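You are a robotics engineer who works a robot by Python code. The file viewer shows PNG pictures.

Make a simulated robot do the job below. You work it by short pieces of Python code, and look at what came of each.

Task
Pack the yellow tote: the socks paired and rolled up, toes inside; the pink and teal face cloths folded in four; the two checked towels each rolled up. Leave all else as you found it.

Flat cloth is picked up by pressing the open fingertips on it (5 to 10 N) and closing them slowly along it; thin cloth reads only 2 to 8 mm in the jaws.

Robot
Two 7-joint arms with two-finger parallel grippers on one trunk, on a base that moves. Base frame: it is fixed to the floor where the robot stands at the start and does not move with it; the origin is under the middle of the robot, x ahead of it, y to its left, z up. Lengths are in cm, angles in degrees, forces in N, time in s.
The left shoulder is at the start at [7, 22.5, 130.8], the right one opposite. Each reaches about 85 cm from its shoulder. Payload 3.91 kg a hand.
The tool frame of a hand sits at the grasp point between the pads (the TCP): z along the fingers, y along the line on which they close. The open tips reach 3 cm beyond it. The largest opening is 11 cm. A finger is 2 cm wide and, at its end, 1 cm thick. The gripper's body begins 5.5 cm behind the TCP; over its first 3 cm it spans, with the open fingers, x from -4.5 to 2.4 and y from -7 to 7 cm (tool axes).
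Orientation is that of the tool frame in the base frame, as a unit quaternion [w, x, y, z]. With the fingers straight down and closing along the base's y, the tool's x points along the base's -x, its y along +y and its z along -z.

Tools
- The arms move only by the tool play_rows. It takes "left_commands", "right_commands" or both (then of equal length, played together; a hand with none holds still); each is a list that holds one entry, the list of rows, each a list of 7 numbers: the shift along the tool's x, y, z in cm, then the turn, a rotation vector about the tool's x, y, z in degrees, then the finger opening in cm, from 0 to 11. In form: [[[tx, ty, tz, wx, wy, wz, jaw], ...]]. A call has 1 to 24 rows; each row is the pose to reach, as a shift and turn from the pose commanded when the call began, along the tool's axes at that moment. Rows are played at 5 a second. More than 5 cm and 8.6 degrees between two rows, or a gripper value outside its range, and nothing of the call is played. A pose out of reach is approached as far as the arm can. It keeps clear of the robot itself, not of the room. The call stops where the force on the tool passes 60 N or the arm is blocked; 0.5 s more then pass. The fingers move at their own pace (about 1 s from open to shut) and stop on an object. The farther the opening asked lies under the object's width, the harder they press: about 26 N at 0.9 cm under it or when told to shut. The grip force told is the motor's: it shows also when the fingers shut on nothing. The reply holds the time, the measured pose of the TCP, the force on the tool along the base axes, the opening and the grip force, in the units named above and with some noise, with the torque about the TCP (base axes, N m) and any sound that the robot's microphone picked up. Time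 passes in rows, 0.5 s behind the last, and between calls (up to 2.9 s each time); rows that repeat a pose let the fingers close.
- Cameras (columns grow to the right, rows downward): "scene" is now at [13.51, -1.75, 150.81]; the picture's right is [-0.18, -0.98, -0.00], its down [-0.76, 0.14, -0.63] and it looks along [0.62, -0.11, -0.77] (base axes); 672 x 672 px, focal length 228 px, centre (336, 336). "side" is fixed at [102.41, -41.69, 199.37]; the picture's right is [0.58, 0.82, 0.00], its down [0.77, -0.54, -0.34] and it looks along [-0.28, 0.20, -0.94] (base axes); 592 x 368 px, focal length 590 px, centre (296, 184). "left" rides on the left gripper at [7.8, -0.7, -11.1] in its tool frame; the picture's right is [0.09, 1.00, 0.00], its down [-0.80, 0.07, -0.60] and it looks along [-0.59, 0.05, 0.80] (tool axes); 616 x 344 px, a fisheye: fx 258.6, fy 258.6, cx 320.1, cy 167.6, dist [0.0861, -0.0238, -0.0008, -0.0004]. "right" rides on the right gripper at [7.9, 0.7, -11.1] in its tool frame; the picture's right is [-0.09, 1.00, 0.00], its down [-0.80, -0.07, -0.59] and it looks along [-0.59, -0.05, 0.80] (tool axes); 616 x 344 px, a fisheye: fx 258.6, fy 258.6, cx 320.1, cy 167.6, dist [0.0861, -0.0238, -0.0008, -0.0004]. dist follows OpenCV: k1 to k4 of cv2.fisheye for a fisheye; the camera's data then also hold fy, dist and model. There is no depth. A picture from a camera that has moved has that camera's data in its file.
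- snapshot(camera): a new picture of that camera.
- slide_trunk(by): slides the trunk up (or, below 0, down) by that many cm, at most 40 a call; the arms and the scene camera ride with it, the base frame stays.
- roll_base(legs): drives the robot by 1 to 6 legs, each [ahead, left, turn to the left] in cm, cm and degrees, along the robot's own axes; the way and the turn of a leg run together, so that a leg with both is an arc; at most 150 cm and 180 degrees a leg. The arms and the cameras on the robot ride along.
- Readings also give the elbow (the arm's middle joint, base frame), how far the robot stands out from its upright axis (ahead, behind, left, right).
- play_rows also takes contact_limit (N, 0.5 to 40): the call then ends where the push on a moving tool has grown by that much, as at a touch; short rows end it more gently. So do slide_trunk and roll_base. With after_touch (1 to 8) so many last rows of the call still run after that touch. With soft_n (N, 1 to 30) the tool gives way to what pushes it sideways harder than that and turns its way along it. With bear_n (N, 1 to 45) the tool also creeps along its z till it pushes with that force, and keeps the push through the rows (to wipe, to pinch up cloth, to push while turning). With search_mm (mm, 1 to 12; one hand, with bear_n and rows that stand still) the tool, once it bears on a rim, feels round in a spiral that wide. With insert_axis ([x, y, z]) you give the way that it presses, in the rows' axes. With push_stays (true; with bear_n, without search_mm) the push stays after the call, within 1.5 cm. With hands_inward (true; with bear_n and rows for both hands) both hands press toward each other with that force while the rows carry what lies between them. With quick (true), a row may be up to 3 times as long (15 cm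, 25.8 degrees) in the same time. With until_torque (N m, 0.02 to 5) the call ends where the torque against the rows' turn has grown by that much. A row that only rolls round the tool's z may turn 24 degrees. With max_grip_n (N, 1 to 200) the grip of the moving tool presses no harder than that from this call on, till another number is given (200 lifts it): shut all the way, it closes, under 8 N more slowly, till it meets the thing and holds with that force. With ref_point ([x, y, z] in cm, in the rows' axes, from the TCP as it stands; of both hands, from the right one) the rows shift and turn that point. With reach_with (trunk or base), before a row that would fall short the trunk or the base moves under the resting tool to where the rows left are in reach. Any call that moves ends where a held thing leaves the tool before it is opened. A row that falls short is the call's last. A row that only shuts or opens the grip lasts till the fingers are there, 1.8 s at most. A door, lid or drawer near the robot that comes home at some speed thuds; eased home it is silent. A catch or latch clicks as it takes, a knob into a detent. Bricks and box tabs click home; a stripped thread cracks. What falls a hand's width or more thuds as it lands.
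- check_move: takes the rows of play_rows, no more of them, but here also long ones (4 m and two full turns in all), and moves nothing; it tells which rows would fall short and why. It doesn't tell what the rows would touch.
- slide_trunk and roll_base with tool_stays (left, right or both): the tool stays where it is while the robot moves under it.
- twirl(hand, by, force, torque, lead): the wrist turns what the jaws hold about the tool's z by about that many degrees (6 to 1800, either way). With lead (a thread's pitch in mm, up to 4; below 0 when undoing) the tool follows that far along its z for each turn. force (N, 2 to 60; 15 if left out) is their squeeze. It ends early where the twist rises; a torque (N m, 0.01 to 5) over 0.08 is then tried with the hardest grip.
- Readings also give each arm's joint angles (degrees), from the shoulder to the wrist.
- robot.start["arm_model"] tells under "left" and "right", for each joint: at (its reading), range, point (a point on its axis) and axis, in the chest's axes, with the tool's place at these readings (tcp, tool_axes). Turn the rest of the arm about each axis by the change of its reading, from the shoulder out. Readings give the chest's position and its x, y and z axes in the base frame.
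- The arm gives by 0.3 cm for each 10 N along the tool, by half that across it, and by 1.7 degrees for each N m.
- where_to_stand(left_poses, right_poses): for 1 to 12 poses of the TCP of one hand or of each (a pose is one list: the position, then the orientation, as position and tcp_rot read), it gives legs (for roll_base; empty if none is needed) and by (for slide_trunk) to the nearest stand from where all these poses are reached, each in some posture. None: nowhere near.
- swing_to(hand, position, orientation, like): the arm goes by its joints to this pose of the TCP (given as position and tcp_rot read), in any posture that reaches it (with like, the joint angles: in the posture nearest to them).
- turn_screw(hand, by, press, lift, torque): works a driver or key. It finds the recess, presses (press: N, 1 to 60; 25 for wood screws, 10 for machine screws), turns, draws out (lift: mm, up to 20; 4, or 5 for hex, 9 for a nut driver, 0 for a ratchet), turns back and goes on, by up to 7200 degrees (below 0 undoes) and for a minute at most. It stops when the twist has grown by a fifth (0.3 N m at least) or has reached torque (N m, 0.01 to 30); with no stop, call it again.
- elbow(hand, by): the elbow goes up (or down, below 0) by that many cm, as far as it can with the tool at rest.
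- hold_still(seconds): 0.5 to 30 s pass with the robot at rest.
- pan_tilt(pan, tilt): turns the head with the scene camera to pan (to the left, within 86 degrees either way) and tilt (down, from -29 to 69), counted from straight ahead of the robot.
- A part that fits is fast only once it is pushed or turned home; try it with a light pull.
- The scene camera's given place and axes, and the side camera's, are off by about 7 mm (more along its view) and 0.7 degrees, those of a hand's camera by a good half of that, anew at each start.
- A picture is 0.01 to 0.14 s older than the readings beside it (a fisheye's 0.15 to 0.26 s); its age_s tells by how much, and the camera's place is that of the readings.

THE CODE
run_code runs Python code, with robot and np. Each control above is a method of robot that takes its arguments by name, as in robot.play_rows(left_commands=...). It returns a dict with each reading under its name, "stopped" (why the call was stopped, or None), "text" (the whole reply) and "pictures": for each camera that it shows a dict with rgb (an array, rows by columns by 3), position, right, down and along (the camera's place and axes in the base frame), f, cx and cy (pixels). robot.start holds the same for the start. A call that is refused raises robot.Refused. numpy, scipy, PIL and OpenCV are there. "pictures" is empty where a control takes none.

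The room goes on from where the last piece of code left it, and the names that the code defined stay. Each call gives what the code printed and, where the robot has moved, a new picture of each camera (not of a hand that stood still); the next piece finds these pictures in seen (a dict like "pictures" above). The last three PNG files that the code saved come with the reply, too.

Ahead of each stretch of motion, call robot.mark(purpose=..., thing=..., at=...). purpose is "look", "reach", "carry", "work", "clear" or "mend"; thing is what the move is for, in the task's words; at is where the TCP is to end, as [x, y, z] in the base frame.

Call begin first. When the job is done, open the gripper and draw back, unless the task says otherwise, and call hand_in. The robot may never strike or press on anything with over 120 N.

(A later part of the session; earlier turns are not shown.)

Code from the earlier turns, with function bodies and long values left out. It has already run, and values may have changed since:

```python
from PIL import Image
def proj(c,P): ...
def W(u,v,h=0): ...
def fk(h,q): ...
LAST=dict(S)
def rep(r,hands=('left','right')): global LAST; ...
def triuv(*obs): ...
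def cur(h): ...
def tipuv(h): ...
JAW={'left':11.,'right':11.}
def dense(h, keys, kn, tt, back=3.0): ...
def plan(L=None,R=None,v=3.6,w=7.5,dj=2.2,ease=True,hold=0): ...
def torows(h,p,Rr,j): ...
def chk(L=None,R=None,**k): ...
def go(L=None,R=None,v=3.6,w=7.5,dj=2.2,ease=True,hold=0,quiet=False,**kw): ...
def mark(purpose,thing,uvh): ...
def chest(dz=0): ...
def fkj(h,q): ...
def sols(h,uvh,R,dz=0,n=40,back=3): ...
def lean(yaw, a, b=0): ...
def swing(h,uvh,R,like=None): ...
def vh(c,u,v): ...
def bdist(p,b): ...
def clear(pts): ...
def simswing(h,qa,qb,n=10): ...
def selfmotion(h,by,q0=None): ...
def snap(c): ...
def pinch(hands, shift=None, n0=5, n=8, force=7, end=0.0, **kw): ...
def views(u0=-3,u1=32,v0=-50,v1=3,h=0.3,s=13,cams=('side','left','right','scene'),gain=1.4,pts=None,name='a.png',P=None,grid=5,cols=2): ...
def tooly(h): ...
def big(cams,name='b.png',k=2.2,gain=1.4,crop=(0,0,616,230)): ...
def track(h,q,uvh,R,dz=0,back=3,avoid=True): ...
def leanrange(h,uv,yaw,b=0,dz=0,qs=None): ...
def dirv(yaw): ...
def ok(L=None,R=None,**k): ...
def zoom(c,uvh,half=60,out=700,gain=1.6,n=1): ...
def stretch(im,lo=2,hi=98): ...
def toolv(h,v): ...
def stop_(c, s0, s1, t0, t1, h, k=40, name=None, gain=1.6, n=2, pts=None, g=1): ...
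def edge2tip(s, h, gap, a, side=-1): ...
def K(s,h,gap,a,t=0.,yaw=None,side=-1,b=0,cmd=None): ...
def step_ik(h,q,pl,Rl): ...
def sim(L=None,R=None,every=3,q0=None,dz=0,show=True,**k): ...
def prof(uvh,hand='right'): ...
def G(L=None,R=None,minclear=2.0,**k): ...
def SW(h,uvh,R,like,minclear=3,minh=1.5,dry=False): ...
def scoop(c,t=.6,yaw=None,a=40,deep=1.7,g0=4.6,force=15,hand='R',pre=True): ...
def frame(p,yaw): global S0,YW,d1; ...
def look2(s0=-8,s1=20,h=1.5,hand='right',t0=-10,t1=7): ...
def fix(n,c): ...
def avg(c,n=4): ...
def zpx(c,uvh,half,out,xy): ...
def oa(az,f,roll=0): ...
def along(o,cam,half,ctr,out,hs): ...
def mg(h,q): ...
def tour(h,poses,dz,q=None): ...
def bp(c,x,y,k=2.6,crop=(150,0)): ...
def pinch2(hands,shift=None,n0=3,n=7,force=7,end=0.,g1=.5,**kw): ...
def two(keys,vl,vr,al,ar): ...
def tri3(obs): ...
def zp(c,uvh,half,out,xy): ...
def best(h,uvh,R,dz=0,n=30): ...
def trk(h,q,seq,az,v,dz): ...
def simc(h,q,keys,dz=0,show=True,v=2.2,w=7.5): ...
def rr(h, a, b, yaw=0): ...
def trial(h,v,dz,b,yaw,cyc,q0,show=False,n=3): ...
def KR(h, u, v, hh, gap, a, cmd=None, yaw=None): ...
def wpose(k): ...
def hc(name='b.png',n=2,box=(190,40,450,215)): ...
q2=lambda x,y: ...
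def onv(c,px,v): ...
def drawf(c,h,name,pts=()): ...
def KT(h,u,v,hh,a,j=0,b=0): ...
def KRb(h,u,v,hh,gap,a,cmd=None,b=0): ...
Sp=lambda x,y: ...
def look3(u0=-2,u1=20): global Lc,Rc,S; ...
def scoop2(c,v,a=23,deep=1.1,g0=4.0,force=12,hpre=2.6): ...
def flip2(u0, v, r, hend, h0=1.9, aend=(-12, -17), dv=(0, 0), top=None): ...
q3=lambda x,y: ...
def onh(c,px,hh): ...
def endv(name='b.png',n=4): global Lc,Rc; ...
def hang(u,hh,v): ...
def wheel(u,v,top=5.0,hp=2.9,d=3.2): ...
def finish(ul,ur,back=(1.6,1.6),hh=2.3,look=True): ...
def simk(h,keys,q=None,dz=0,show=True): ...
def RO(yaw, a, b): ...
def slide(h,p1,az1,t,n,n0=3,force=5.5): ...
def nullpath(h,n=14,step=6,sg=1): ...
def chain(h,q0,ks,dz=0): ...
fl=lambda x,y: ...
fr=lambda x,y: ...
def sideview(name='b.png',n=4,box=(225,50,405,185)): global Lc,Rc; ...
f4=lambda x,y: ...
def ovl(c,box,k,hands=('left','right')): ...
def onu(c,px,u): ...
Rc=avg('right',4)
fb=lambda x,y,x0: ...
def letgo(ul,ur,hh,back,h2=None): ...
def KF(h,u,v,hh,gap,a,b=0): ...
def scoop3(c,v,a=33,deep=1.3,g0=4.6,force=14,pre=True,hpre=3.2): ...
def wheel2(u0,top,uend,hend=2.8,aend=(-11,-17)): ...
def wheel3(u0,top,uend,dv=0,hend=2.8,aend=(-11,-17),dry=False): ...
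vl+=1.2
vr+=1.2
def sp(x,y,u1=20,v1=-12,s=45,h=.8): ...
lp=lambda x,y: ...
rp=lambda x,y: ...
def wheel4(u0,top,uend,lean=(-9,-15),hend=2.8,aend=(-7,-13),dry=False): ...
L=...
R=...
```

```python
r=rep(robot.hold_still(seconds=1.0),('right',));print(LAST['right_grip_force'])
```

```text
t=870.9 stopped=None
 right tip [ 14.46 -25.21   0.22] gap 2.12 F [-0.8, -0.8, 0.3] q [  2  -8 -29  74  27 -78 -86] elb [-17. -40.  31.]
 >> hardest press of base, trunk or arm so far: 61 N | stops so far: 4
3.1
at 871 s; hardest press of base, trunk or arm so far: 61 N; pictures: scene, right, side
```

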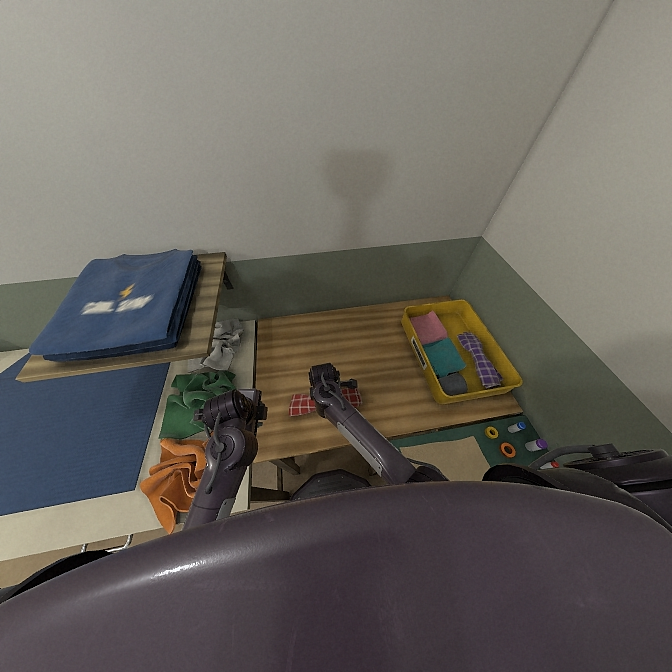

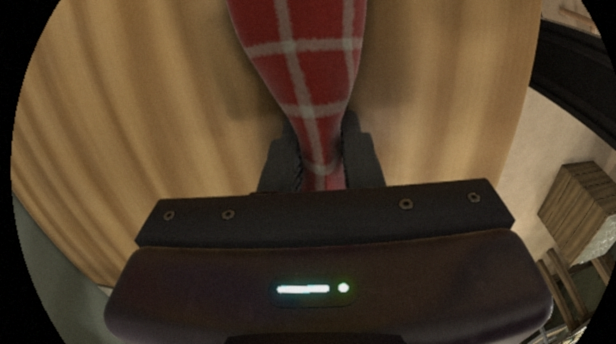

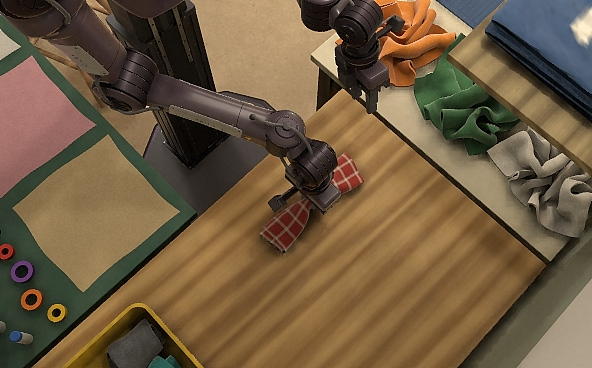

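```python
K1=[((14.6,-26.2,6.5),RO(-1,0,0),0),((17,-42,15),RO(-24,0,1),0)]
K2=[((19.5,-60,16),RO(-56,0,3),0),((21.8,-77,15),RO(-85,0,5),0),((21.8,-81,11),RO(-90,0,5),0),((21.8,-81,1.2),RO(-90,0,5),0)]
print(ok(None,K1+K2,v=2.8))
o=sim(None,K1+K2,v=2.8,every=3)
```

```text
29 rows: every row is in reach
r 0 err 0.0 [  3  -7 -30  76  28 -81 -87] elb [-17. -40.  31.] (13.2, 'table', 4)
r 3 err 0.0 [  3   1 -33  92  32 -94 -86] elb [-17. -44.  31.] (20.6, 'Rshelf', 0)
r 6 err 0.0 [   2    6  -26  100   35 -102  -85] elb [-17. -47.  31.] (18.0, 'Rshelf', 1)
r 9 err 0.0 [   2    8  -15  103   38 -105  -86] elb [-17. -48.  31.] (16.4, 'Rshelf', 1)
r 12 err 0.0 [   3    9   -3  101   41 -106  -87] elb [-16. -49.  31.] (16.0, 'Rshelf', 1)
r 15 err 0.0 [   8   10    8   94   44 -105  -87] elb [-14. -50.  31.] (16.1, 'Rshelf', 1)
r 18 err 0.0 [  15   11   19   83   46 -102  -87] elb [-10. -51.  33.] (16.8, 'Rshelf', 1)
r 21 err 0.0 [ 25  15  29  68  45 -94 -85] elb [ -6. -53.  35.] (11.6, 'Rwall', 3)
r 24 err 0.0 [ 35  18  41  48  39 -79 -82] elb [ -3. -55.  38.] (6.0, 'Rwall', 3)
r 27 err 0.0 [ 40  23  48  23  26 -60 -74] elb [ -1. -58.  41.] (6.0, 'Rwall', 3)
r 28 err 0.0 [ 42  26  47  15  21 -56 -69] elb [ -1. -59.  42.] (5.0, 'tote', 4)
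right worst (5.0, 'tote', 4)
at 871 s; hardest press of base, trunk or arm so far: 61 N; pictures: scene, side
```

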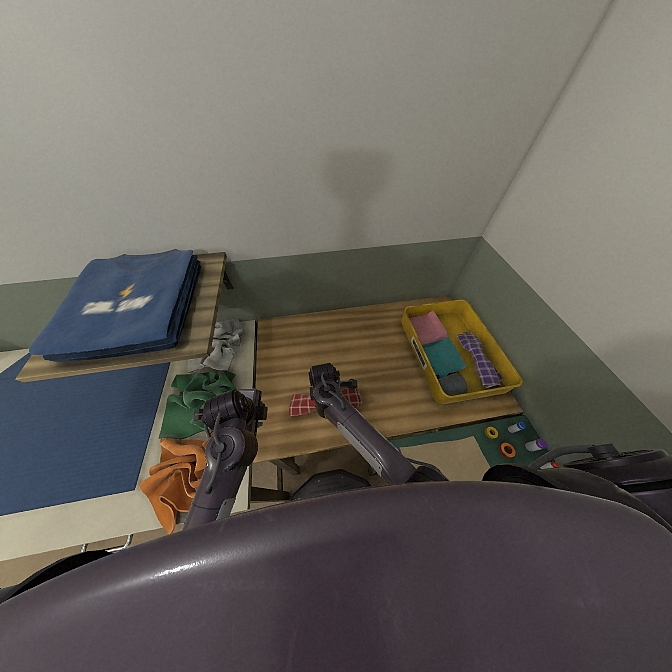

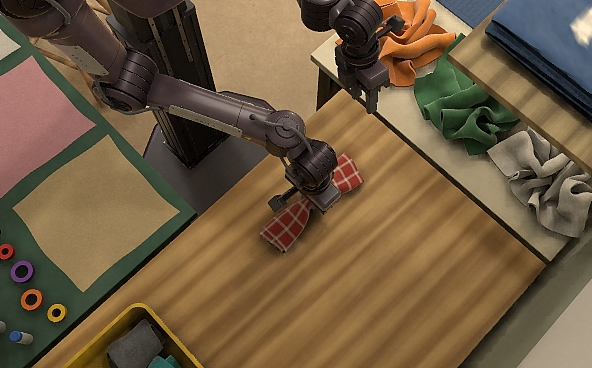

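```python
mark('carry','red checked towel roll: to the yellow tote',(21.8,-81,1.2))
K1=[((14.6,-26.2,6.5),RO(-1,0,0),0),((17.5,-44,15),RO(-28,3,2),0)]
G(None,K1,v=2.6)
print(LAST['right_grip_force'])
Rc=avg('right',4);S=avg('side',4);C=avg('scene',4)
Image.fromarray(np.hstack([stretch(zoom('side',(17.5,-44,13),70,660,1.0,4)),stretch(zoom('scene',(17.5,-44,13),60,660,1.0,4))])).save('a.png')
```

```text
t=874.6 stopped=None
 right tip [ 17.56 -43.94  15.15] gap 1.68 F [-1.2, 0.5, -0.8] q [   0    9  -15  106   40 -102  -86] elb [-18. -49.  31.]
 >> right joints allow a turn about the tool's z of: [40.0, -140.0] | hardest press of base, trunk or arm so far: 61 N | stops so far: 4
4.2
at 876 s; hardest press of base, trunk or arm so far: 61 N; pictures: scene, right, side, a.png
```

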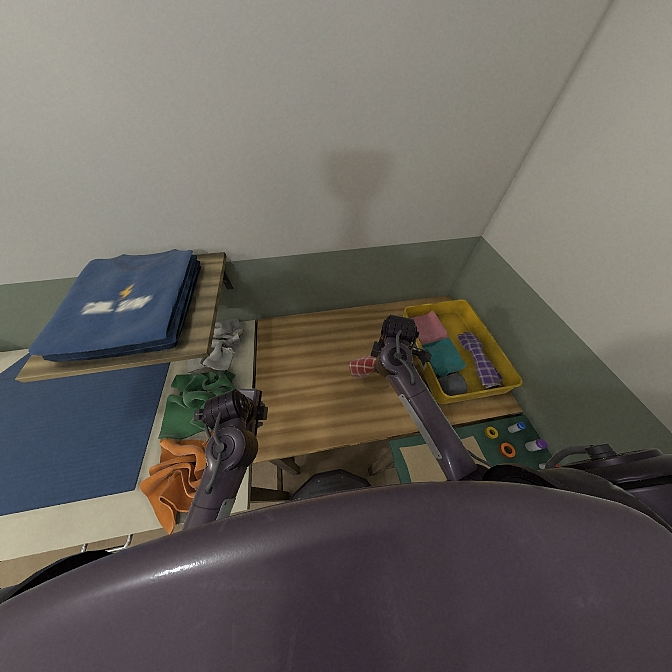

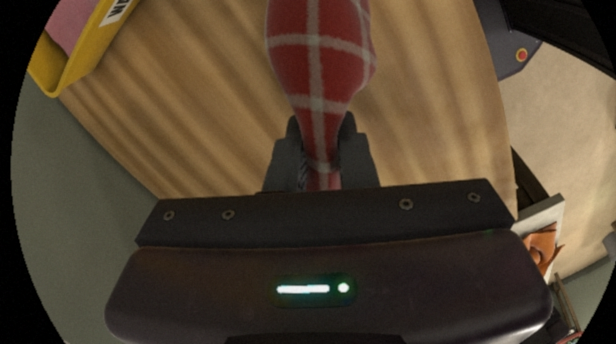

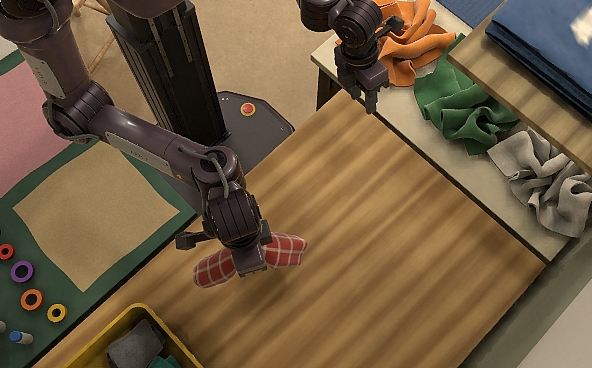

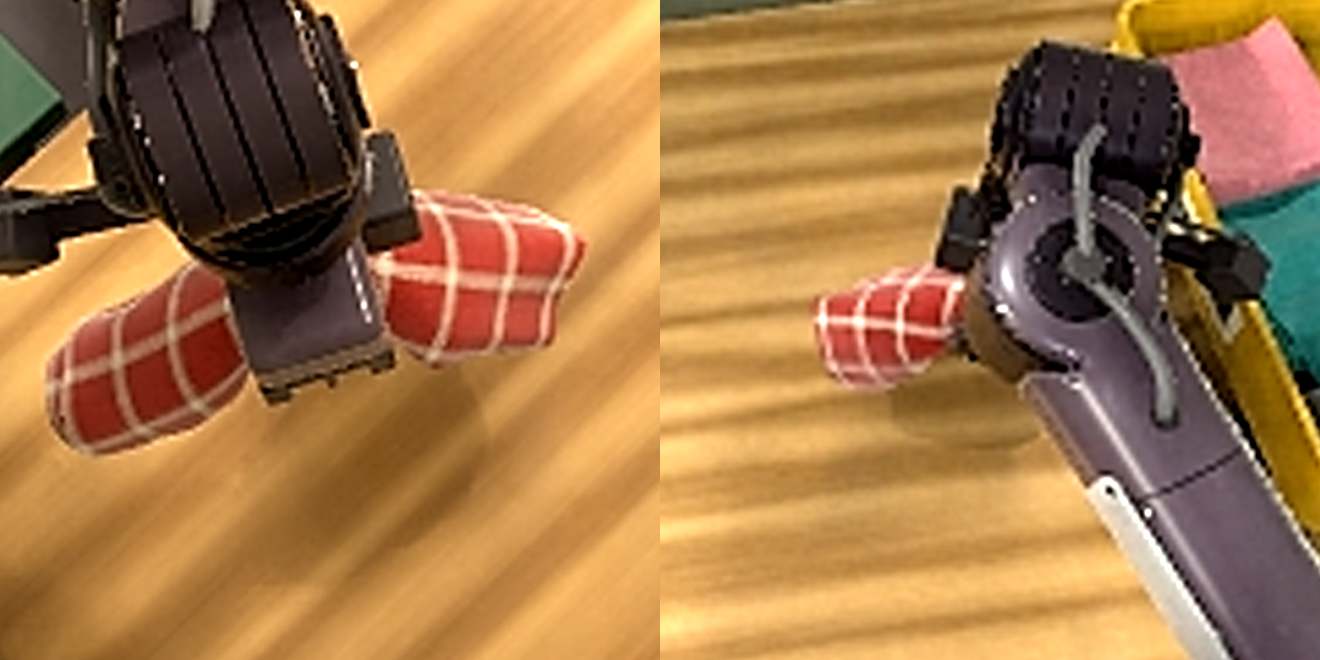

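```python
c0=W(17.5,-44,13)
def zs(x,y): p=proj(S,c0);return (p[0]+(x-330)/(660/140),p[1]+(y-330)/(660/140))
def zc(x,y): p=proj(C,c0);return (p[0]+(x-660-330)/5.5,p[1]+(y-330)/5.5)
for a,b in [((560,281),(820,320)),((509,283),(860,324)),((447,274),(903,325)),((570,232),(830,372)),((550,340),(824,298))]:
    print(tri3([(S,zs(*a)),(C,zc(*b))]))
p,Rr=cur('right')
for hh in (16,14,12,10): print(hh,[ (Rr.inv().apply(W(*onh(S,zs(*q),hh))-p)).round(1) for q in [(50,385),(85,452),(585,240),(552,342)]])
Image.fromarray(stretch(np.array(Image.fromarray(Rc['rgb'][0:200,220:420]).resize((800,800),Image.BICUBIC)))).save('b.png')
```

```text
(array([ 21.87, -35.15,   8.75]), [0.32, 0.32])
(array([ 20.6 , -37.13,  10.09]), [0.09, 0.09])
(array([ 18.98, -39.11,  12.45]), [0.02, 0.02])
(array([ 19.77, -34.2 ,   6.83]), [0.97, 0.97])
(array([ 23.47, -36.44,   7.97]), [0.98, 0.98])
16 [array([10.7,  0.3,  1.7]), array([10.1, -2.5,  1.9]), array([-10.3,  -0.2,   2.5]), array([-7.9, -3.6,  2.6])]
14 [array([11. ,  0.9,  3.7]), array([10.3, -2. ,  3.9]), array([-10.4,   0.4,   4.5]), array([-8. , -3.1,  4.6])]
12 [array([11.3,  1.5,  5.7]), array([10.6, -1.4,  5.9]), array([-10.5,   1. ,   6.5]), array([-8. , -2.6,  6.6])]
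10 [array([11.6,  2.1,  7.6]), array([10.9, -0.9,  7.8]), array([-10.7,   1.6,   8.4]), array([-8.1, -2.1,  8.6])]
at 876 s; hardest press of base, trunk or arm so far: 61 N; pictures: b.png
```

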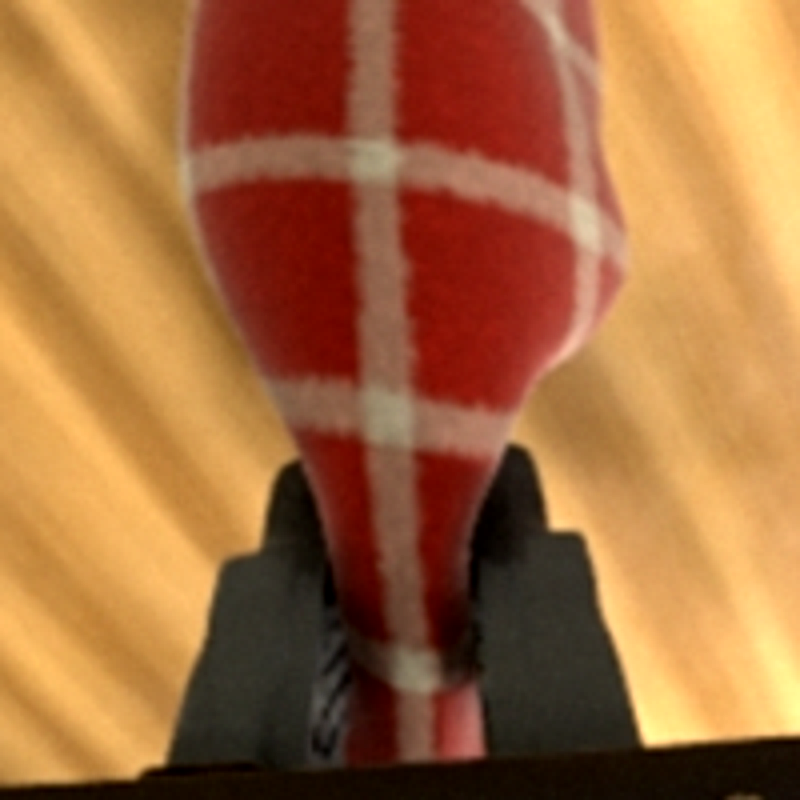

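```python
K2=[((19.8,-61,16.2),RO(-60,4,4),0),((21.8,-76,15.5),RO(-87,3,6),0),((22,-80.2,10.5),RO(-92,2,7),0)]
print(ok(None,K2+[((22,-80.2,1.6),RO(-92,2,7),0)],v=2.8))
o=sim(None,K2+[((22,-80.2,1.6),RO(-92,2,7),0)],v=2.8,every=3)
if o['right'][1][0]>3.5 and o['right'][2]<.3:
    G(None,K2,v=2.6)
    Rc=avg('right',4);C=avg('scene',6)
    Image.fromarray(stretch(np.array(Image.fromarray(C['rgb'][285:415,395:535]).resize((980,910),Image.BICUBIC)))).save('b.png')
    Image.fromarray(stretch(np.array(Image.fromarray(Rc['rgb'][0:220,150:490]).resize((1360,880),Image.BICUBIC)))).save('a.png')
```

```text
19 rows: every row is in reach
r 0 err 0.0 [   0    9  -12  105   41 -102  -87] elb [-18. -49.  31.] (15.8, 'Rshelf', 1)
r 3 err 0.0 [   2    9   -1  102   44 -102  -86] elb [-17. -50.  31.] (15.5, 'Rshelf', 1)
r 6 err 0.0 [   7   10    9   95   47 -101  -85] elb [-14. -50.  31.] (15.7, 'Rshelf', 1)
r 9 err 0.0 [ 15  11  20  83  48 -98 -84] elb [-10. -51.  33.] (16.7, 'Rshelf', 1)
r 12 err 0.0 [ 26  14  31  67  47 -90 -82] elb [ -6. -53.  35.] (10.8, 'Rwall', 3)
r 15 err 0.0 [ 33  14  45  49  37 -73 -80] elb [ -3. -53.  37.] (7.7, 'Rwall', 3)
r 18 err 0.0 [ 37  18  51  31  27 -59 -74] elb [ -2. -56.  39.] (5.4, 'tote', 4)
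right worst (5.4, 'tote', 4)
t=879.8 stopped=None
 right tip [ 21.77 -80.14  10.53] gap 1.62 F [-0.3, -0.6, -0.7] q [ 30  14  41  57  42 -79 -82] elb [ -4. -53.  36.]
 >> right joints allow a turn about the tool's z of: [350.0, -230.0] | hardest press of base, trunk or arm so far: 61 N | stops so far: 4
at 880 s; hardest press of base, trunk or arm so far: 61 N; pictures: scene, right, side, b.png, a.png
```

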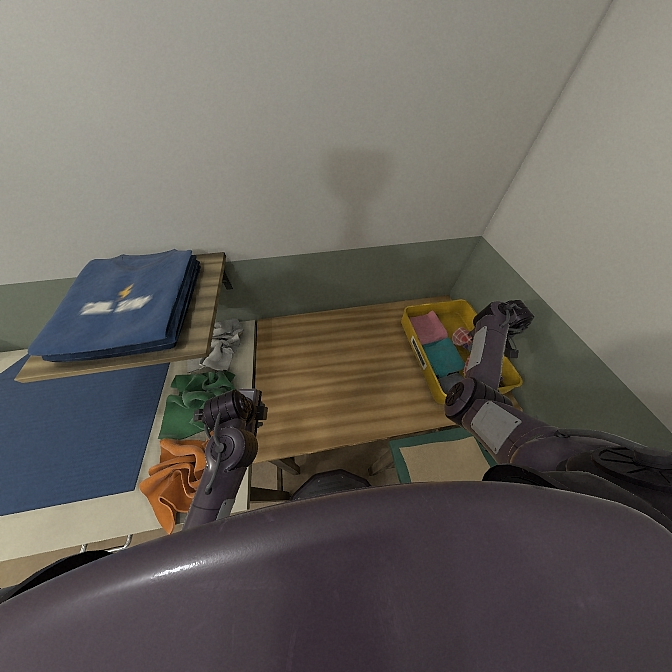

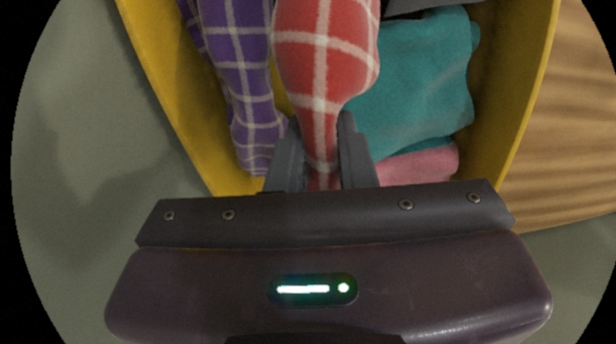

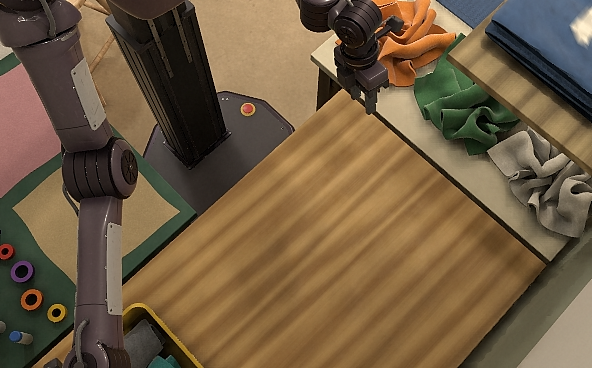

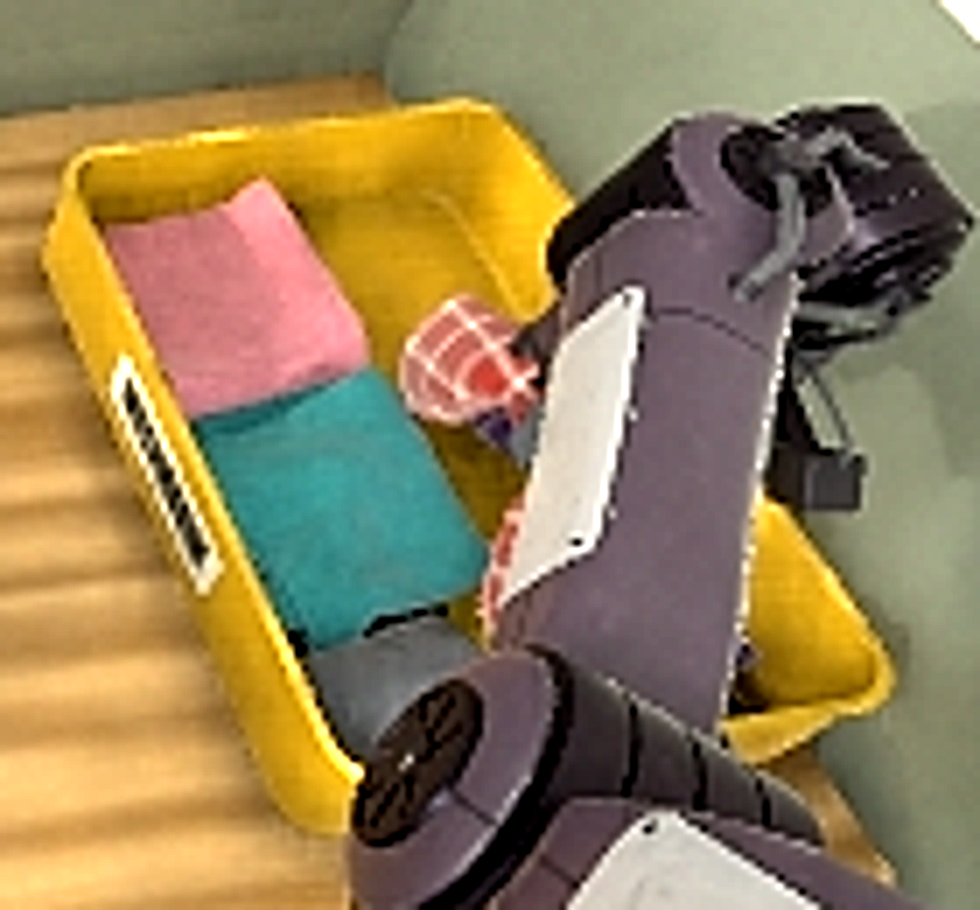

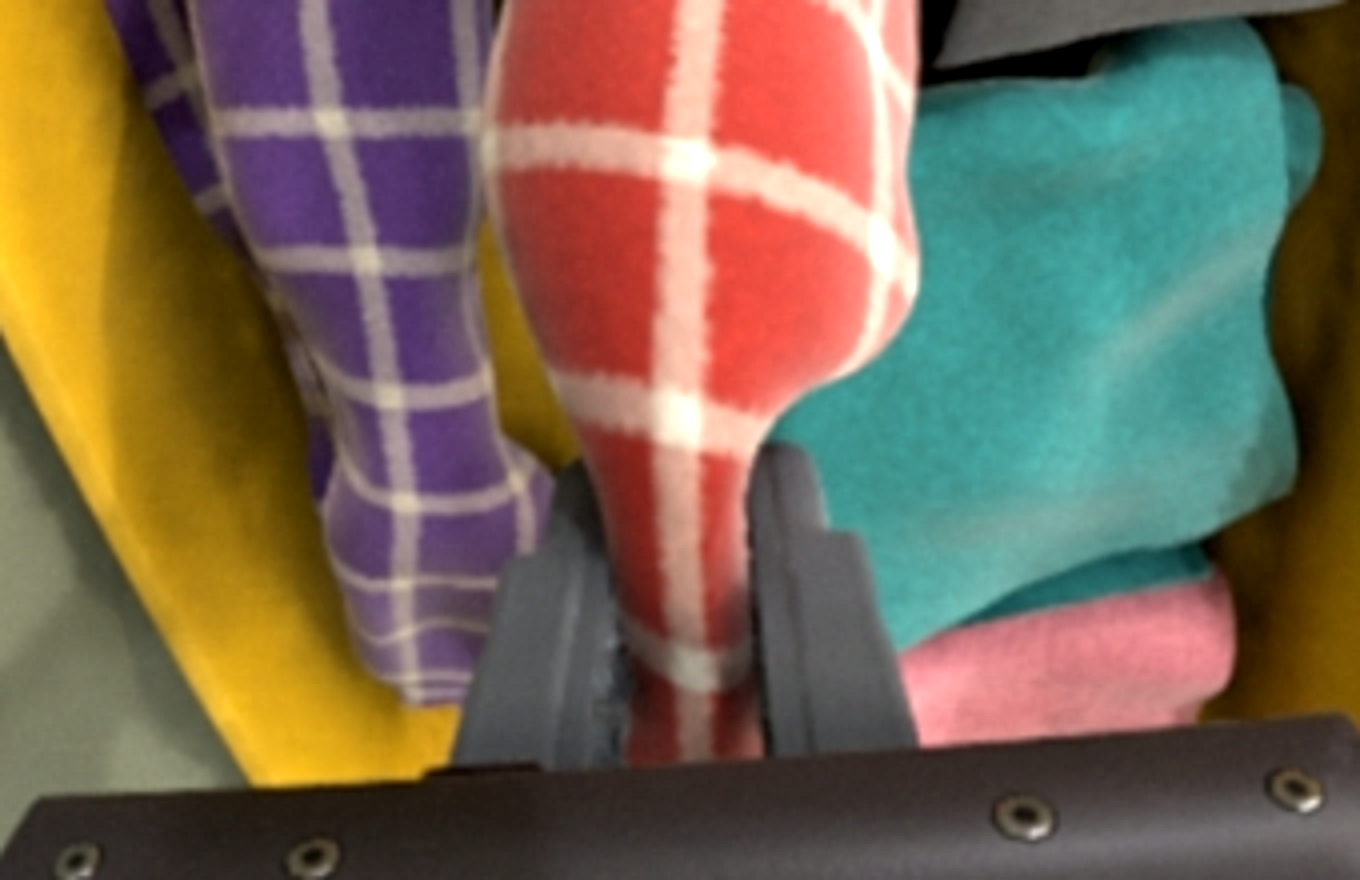

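```python
h_=lambda x,y:(x/4+150-.4,y/4-.4)
for n,p_,hh in [('purple left near',(490,120),2),('purple left',(472,260),2),('purple waist',(497,400),1.5),('purple far bulge',(555,480),1.2),('purple right',(200,60),2),('purple far end',(410,700),2.5),('socks corner',(940,65),3),('teal near',(920,85),1.5),('teal far',(900,645),1.5)]:
    print(n,onh(Rc,h_(*p_),hh))
s_=lambda x,y:(x/7+395-.4,y/7+285-.4)
print('tips',(proj(C,W(*tipuv('right')))-[395,285])*7)
for p_ in [(520,375),(490,345),(467,318),(458,297),(403,375),(430,412),(485,630),(515,510)]:
    print(p_,[onv(C,s_(*p_),v) for v in (-80.2,-77.6)])
Image.fromarray(stretch(np.array(Image.fromarray(avg('scene',16)['rgb'][315:385,440:490]).resize((750,1050),Image.LANCZOS)))).save('b.png')
```

```text
purple left near [ 16.79 -83.71   2.  ]
purple left [ 19.76 -84.77   2.  ]
purple waist [ 23.52 -85.16   1.5 ]
purple far bulge [ 26.16 -84.29   1.2 ]
purple right [ 14.23 -89.48   2.  ]
purple far end [ 32.34 -89.88   2.5 ]
socks corner [ 16.46 -74.83   3.  ]
teal near [ 17.16 -74.98   1.5 ]
teal far [ 32.52 -75.47   1.5 ]
tips [544.09149604 414.47379231]
(520, 375) [array([ 24.52, -80.2 ,  10.4 ]), array([ 22.75, -77.6 ,  13.61])]
(490, 345) [array([ 27.03, -80.2 ,   9.64]), array([ 25.14, -77.6 ,  12.89])]
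(467, 318) [array([ 29.19, -80.2 ,   9.2 ]), array([ 27.2 , -77.6 ,  12.47])]
(458, 297) [array([ 30.46, -80.2 ,   9.46]), array([ 28.41, -77.6 ,  12.71])]
(403, 375) [array([ 30.32, -80.2 ,   2.04]), array([ 28.28, -77.6 ,   5.63])]
(430, 412) [array([ 27.37, -80.2 ,   2.52]), array([ 25.46, -77.6 ,   6.09])]
(485, 630) [array([ 15.97, -80.2 ,  -2.69]), array([ 14.6 , -77.6 ,   1.13])]
(515, 510) [array([ 19.58, -80.2 ,   4.66]), array([ 18.04, -77.6 ,   8.14])]
at 880 s; hardest press of base, trunk or arm so far: 61 N; pictures: b.png
```

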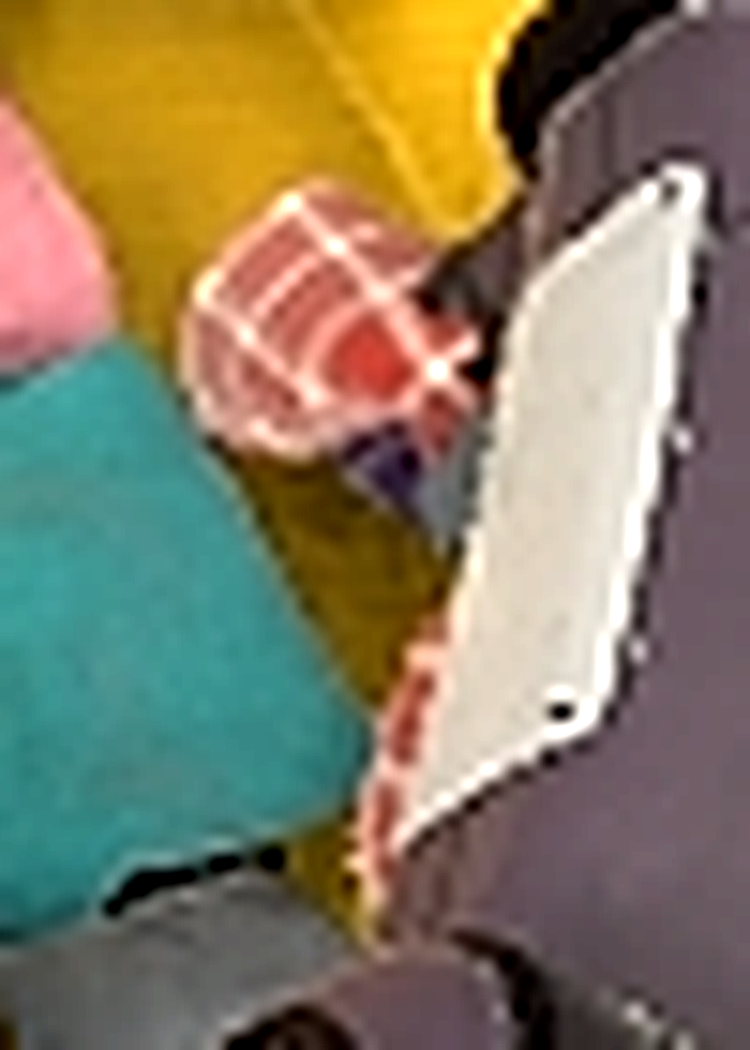

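```python
K3=[((23.2,-81.8,7.6),RO(-92,1,7),0),((22.8,-81.4,4.6),RO(-92,1,7),0),((21.9,-80.8,2.0),RO(-92,1,7),0)]
mark('carry','red checked towel roll: set down in the yellow tote',(21.9,-80.8,2.0))
o=sim(None,K3,v=1.2,every=3)
G(None,K3,v=1.2)
def tv():
    global Rc,C
    Rc=avg('right',4);C=avg('scene',10)
    Image.fromarray(stretch(np.array(Image.fromarray(C['rgb'][285:415,395:535]).resize((980,910),Image.BICUBIC)))).save('b.png')
    Image.fromarray(stretch(np.array(Image.fromarray(Rc['rgb'][0:220,150:490]).resize((1360,880),Image.BICUBIC)))).save('a.png')
tv()
```

```text
r 0 err 0.0 [ 33  15  42  53  40 -77 -81] elb [ -3. -54.  37.] (7.3, 'Rwall', 3)
r 3 err 0.0 [ 38  19  46  39  33 -69 -78] elb [ -1. -56.  39.] (5.7, 'Rwall', 3)
r 6 err 0.0 [ 38  19  49  33  29 -64 -76] elb [ -1. -56.  39.] (6.1, 'Rwall', 3)
r 9 err 0.0 [ 37  19  51  30  27 -60 -74] elb [ -2. -56.  39.] (5.8, 'tote', 4)
right worst (5.7, 'Rwall', 3)
t=882.9 stopped=None
 right tip [ 22.02 -80.91   2.04] gap 1.59 F [-1.1, -1.4, 1.0] q [ 36  18  51  34  27 -61 -74] elb [ -2. -56.  38.]
 >> right joints allow a turn about the tool's z of: [280.0, -190.0] | hardest press of base, trunk or arm so far: 61 N | stops so far: 4
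at 884 s; hardest press of base, trunk or arm so far: 61 N; pictures: scene, right, side, b.png, a.png
```

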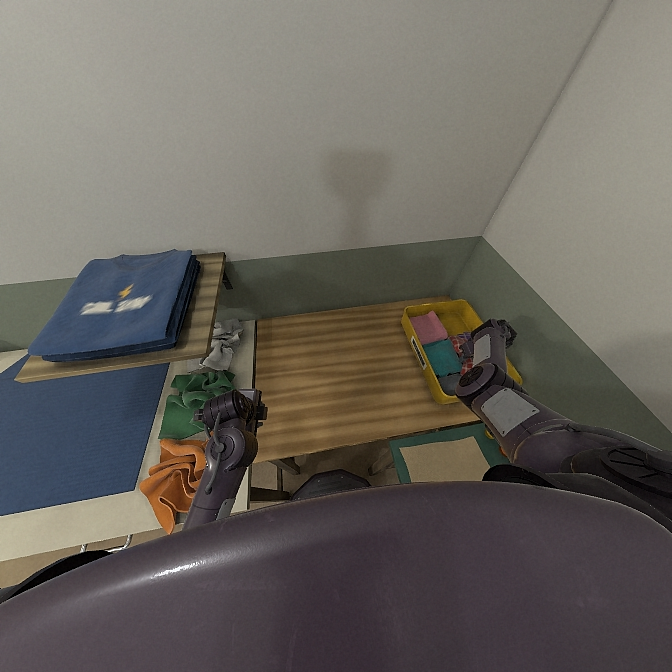

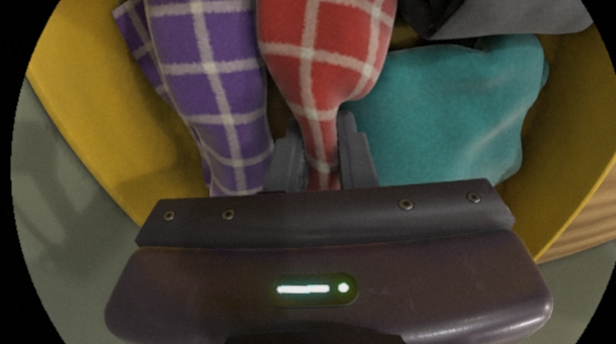

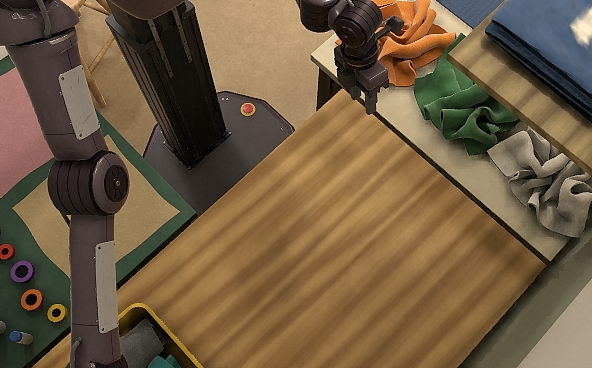

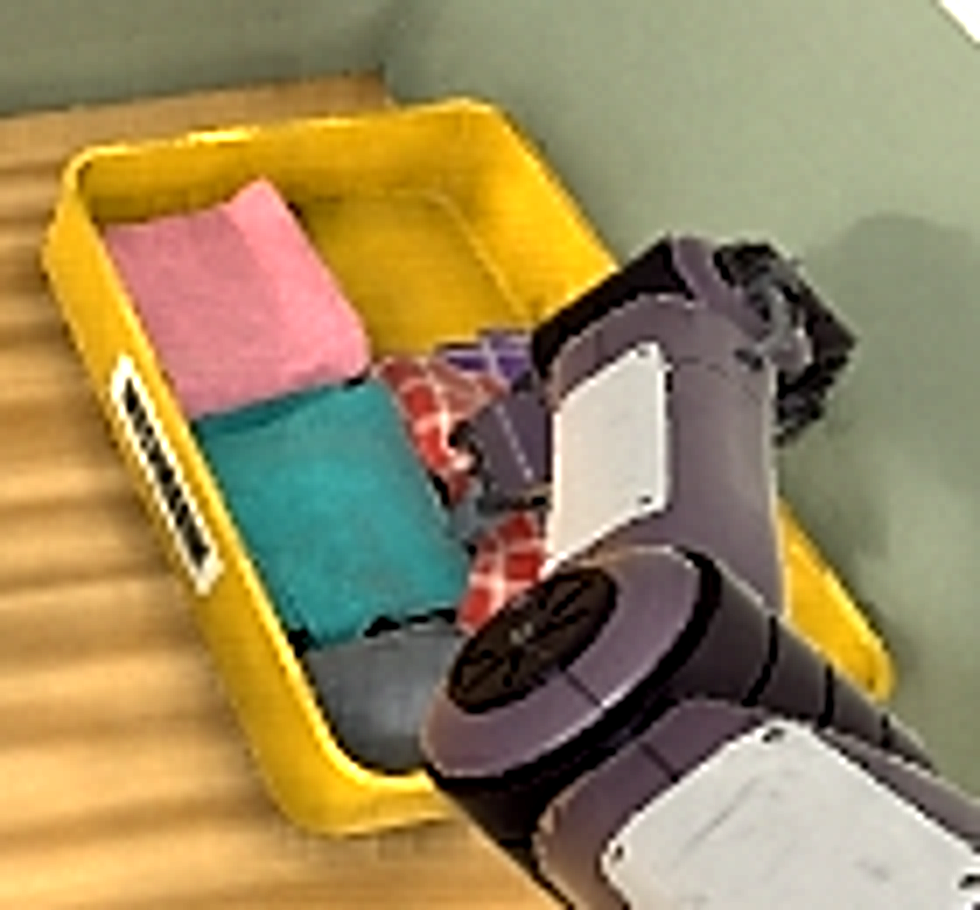

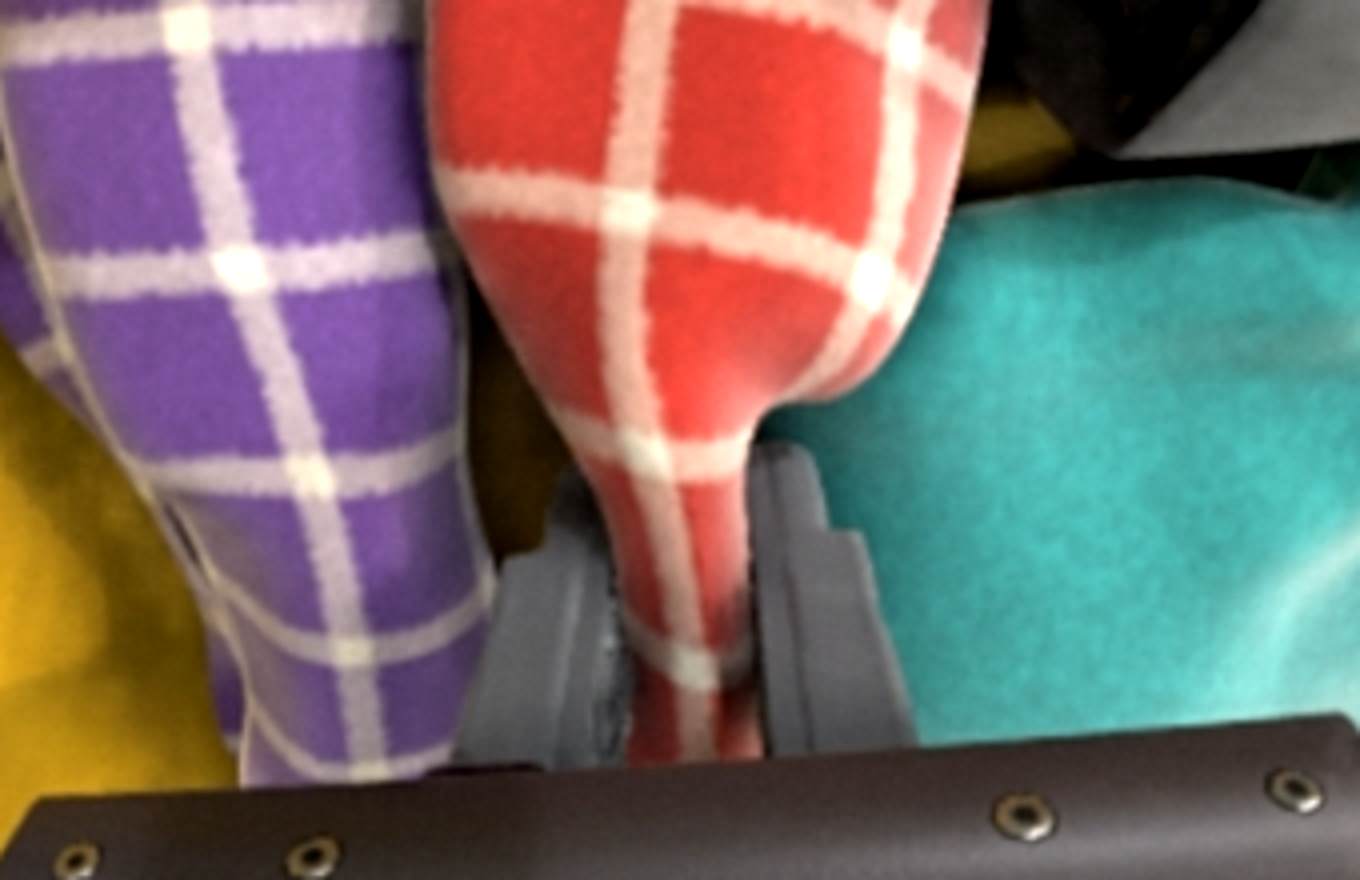

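```python
for p_ in [(383,362),(425,362),(440,352),(480,332),(530,335)]:
    print(p_,[onh(C,s_(*p_),hh) for hh in (1.5,3)])
Image.fromarray(stretch(np.array(Image.fromarray(avg('scene',20)['rgb'][322:380,440:485]).resize((810,1044),Image.LANCZOS)))).save('b.png')
```

```text
(383, 362) [array([ 31.71, -79.84,   1.5 ]), array([ 30.84, -78.77,   3.  ])]
(425, 362) [array([ 31.28, -82.31,   1.5 ]), array([ 30.42, -81.19,   3.  ])]
(440, 352) [array([ 31.81, -83.53,   1.5 ]), array([ 30.94, -82.39,   3.  ])]
(480, 332) [array([ 32.77, -86.61,   1.5 ]), array([ 31.88, -85.41,   3.  ])]
(530, 335) [array([ 32.05, -89.47,   1.5 ]), array([ 31.17, -88.21,   3.  ])]
at 884 s; hardest press of base, trunk or arm so far: 61 N; pictures: b.png
```

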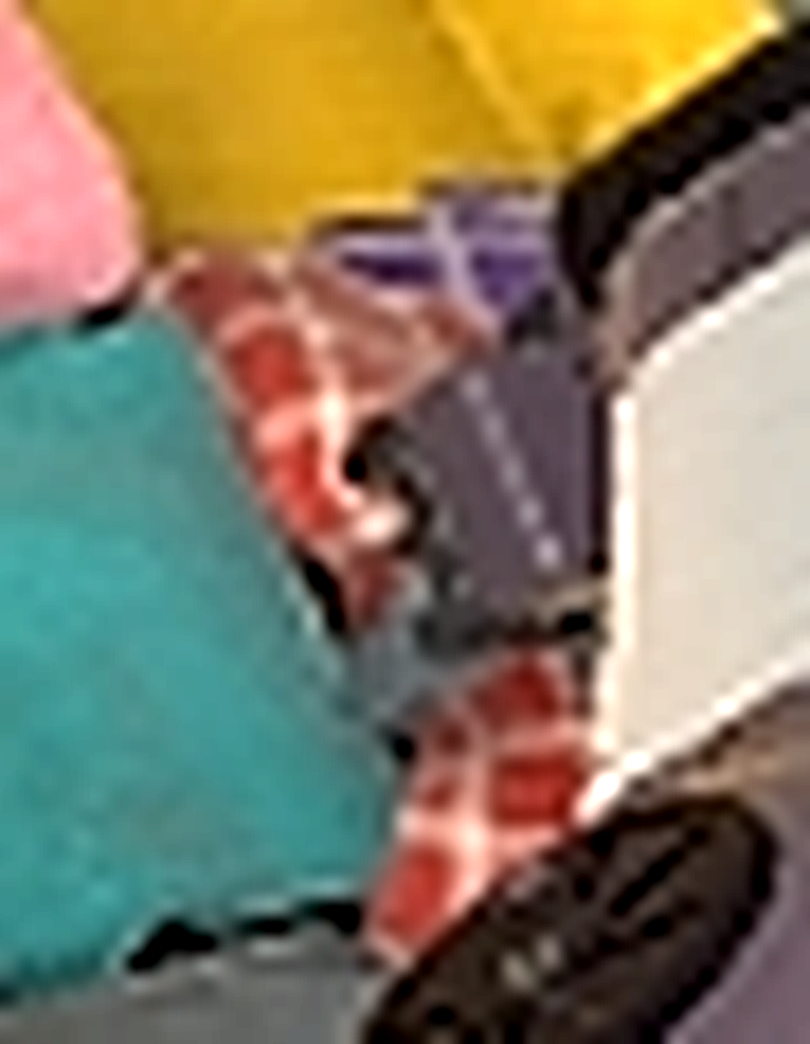

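```python
mark('clear','red checked towel roll: let go in the tote',(19.5,-79,15))
JAW['right']=1.8
K4=[((22,-81.3,2.2),RO(-92,1,7),4.3)]
G(None,K4,v=.8,dj=1.0,ease=False,hold=1,max_grip_n=14,quiet=True)
print(LAST['right_finger_gap'])
K5=[((21.3,-81.2,8),RO(-92,1,7),4.8),((20.5,-79.5,16),RO(-90,2,7),5.0)]
G(None,K5,v=2.2)
tv()
```

```text
4.29
t=887.6 stopped=None
 right tip [ 20.48 -79.48  16.01] gap 4.99 F [-0.9, -0.5, -1.5] q [ 24  16  33  70  46 -92 -82] elb [ -6. -54.  35.]
 >> right joints allow a turn about the tool's z of: [360.0, -230.0] | hardest press of base, trunk or arm so far: 61 N | stops so far: 4
at 888 s; hardest press of base, trunk or arm so far: 61 N; pictures: scene, right, side, b.png, a.png
```

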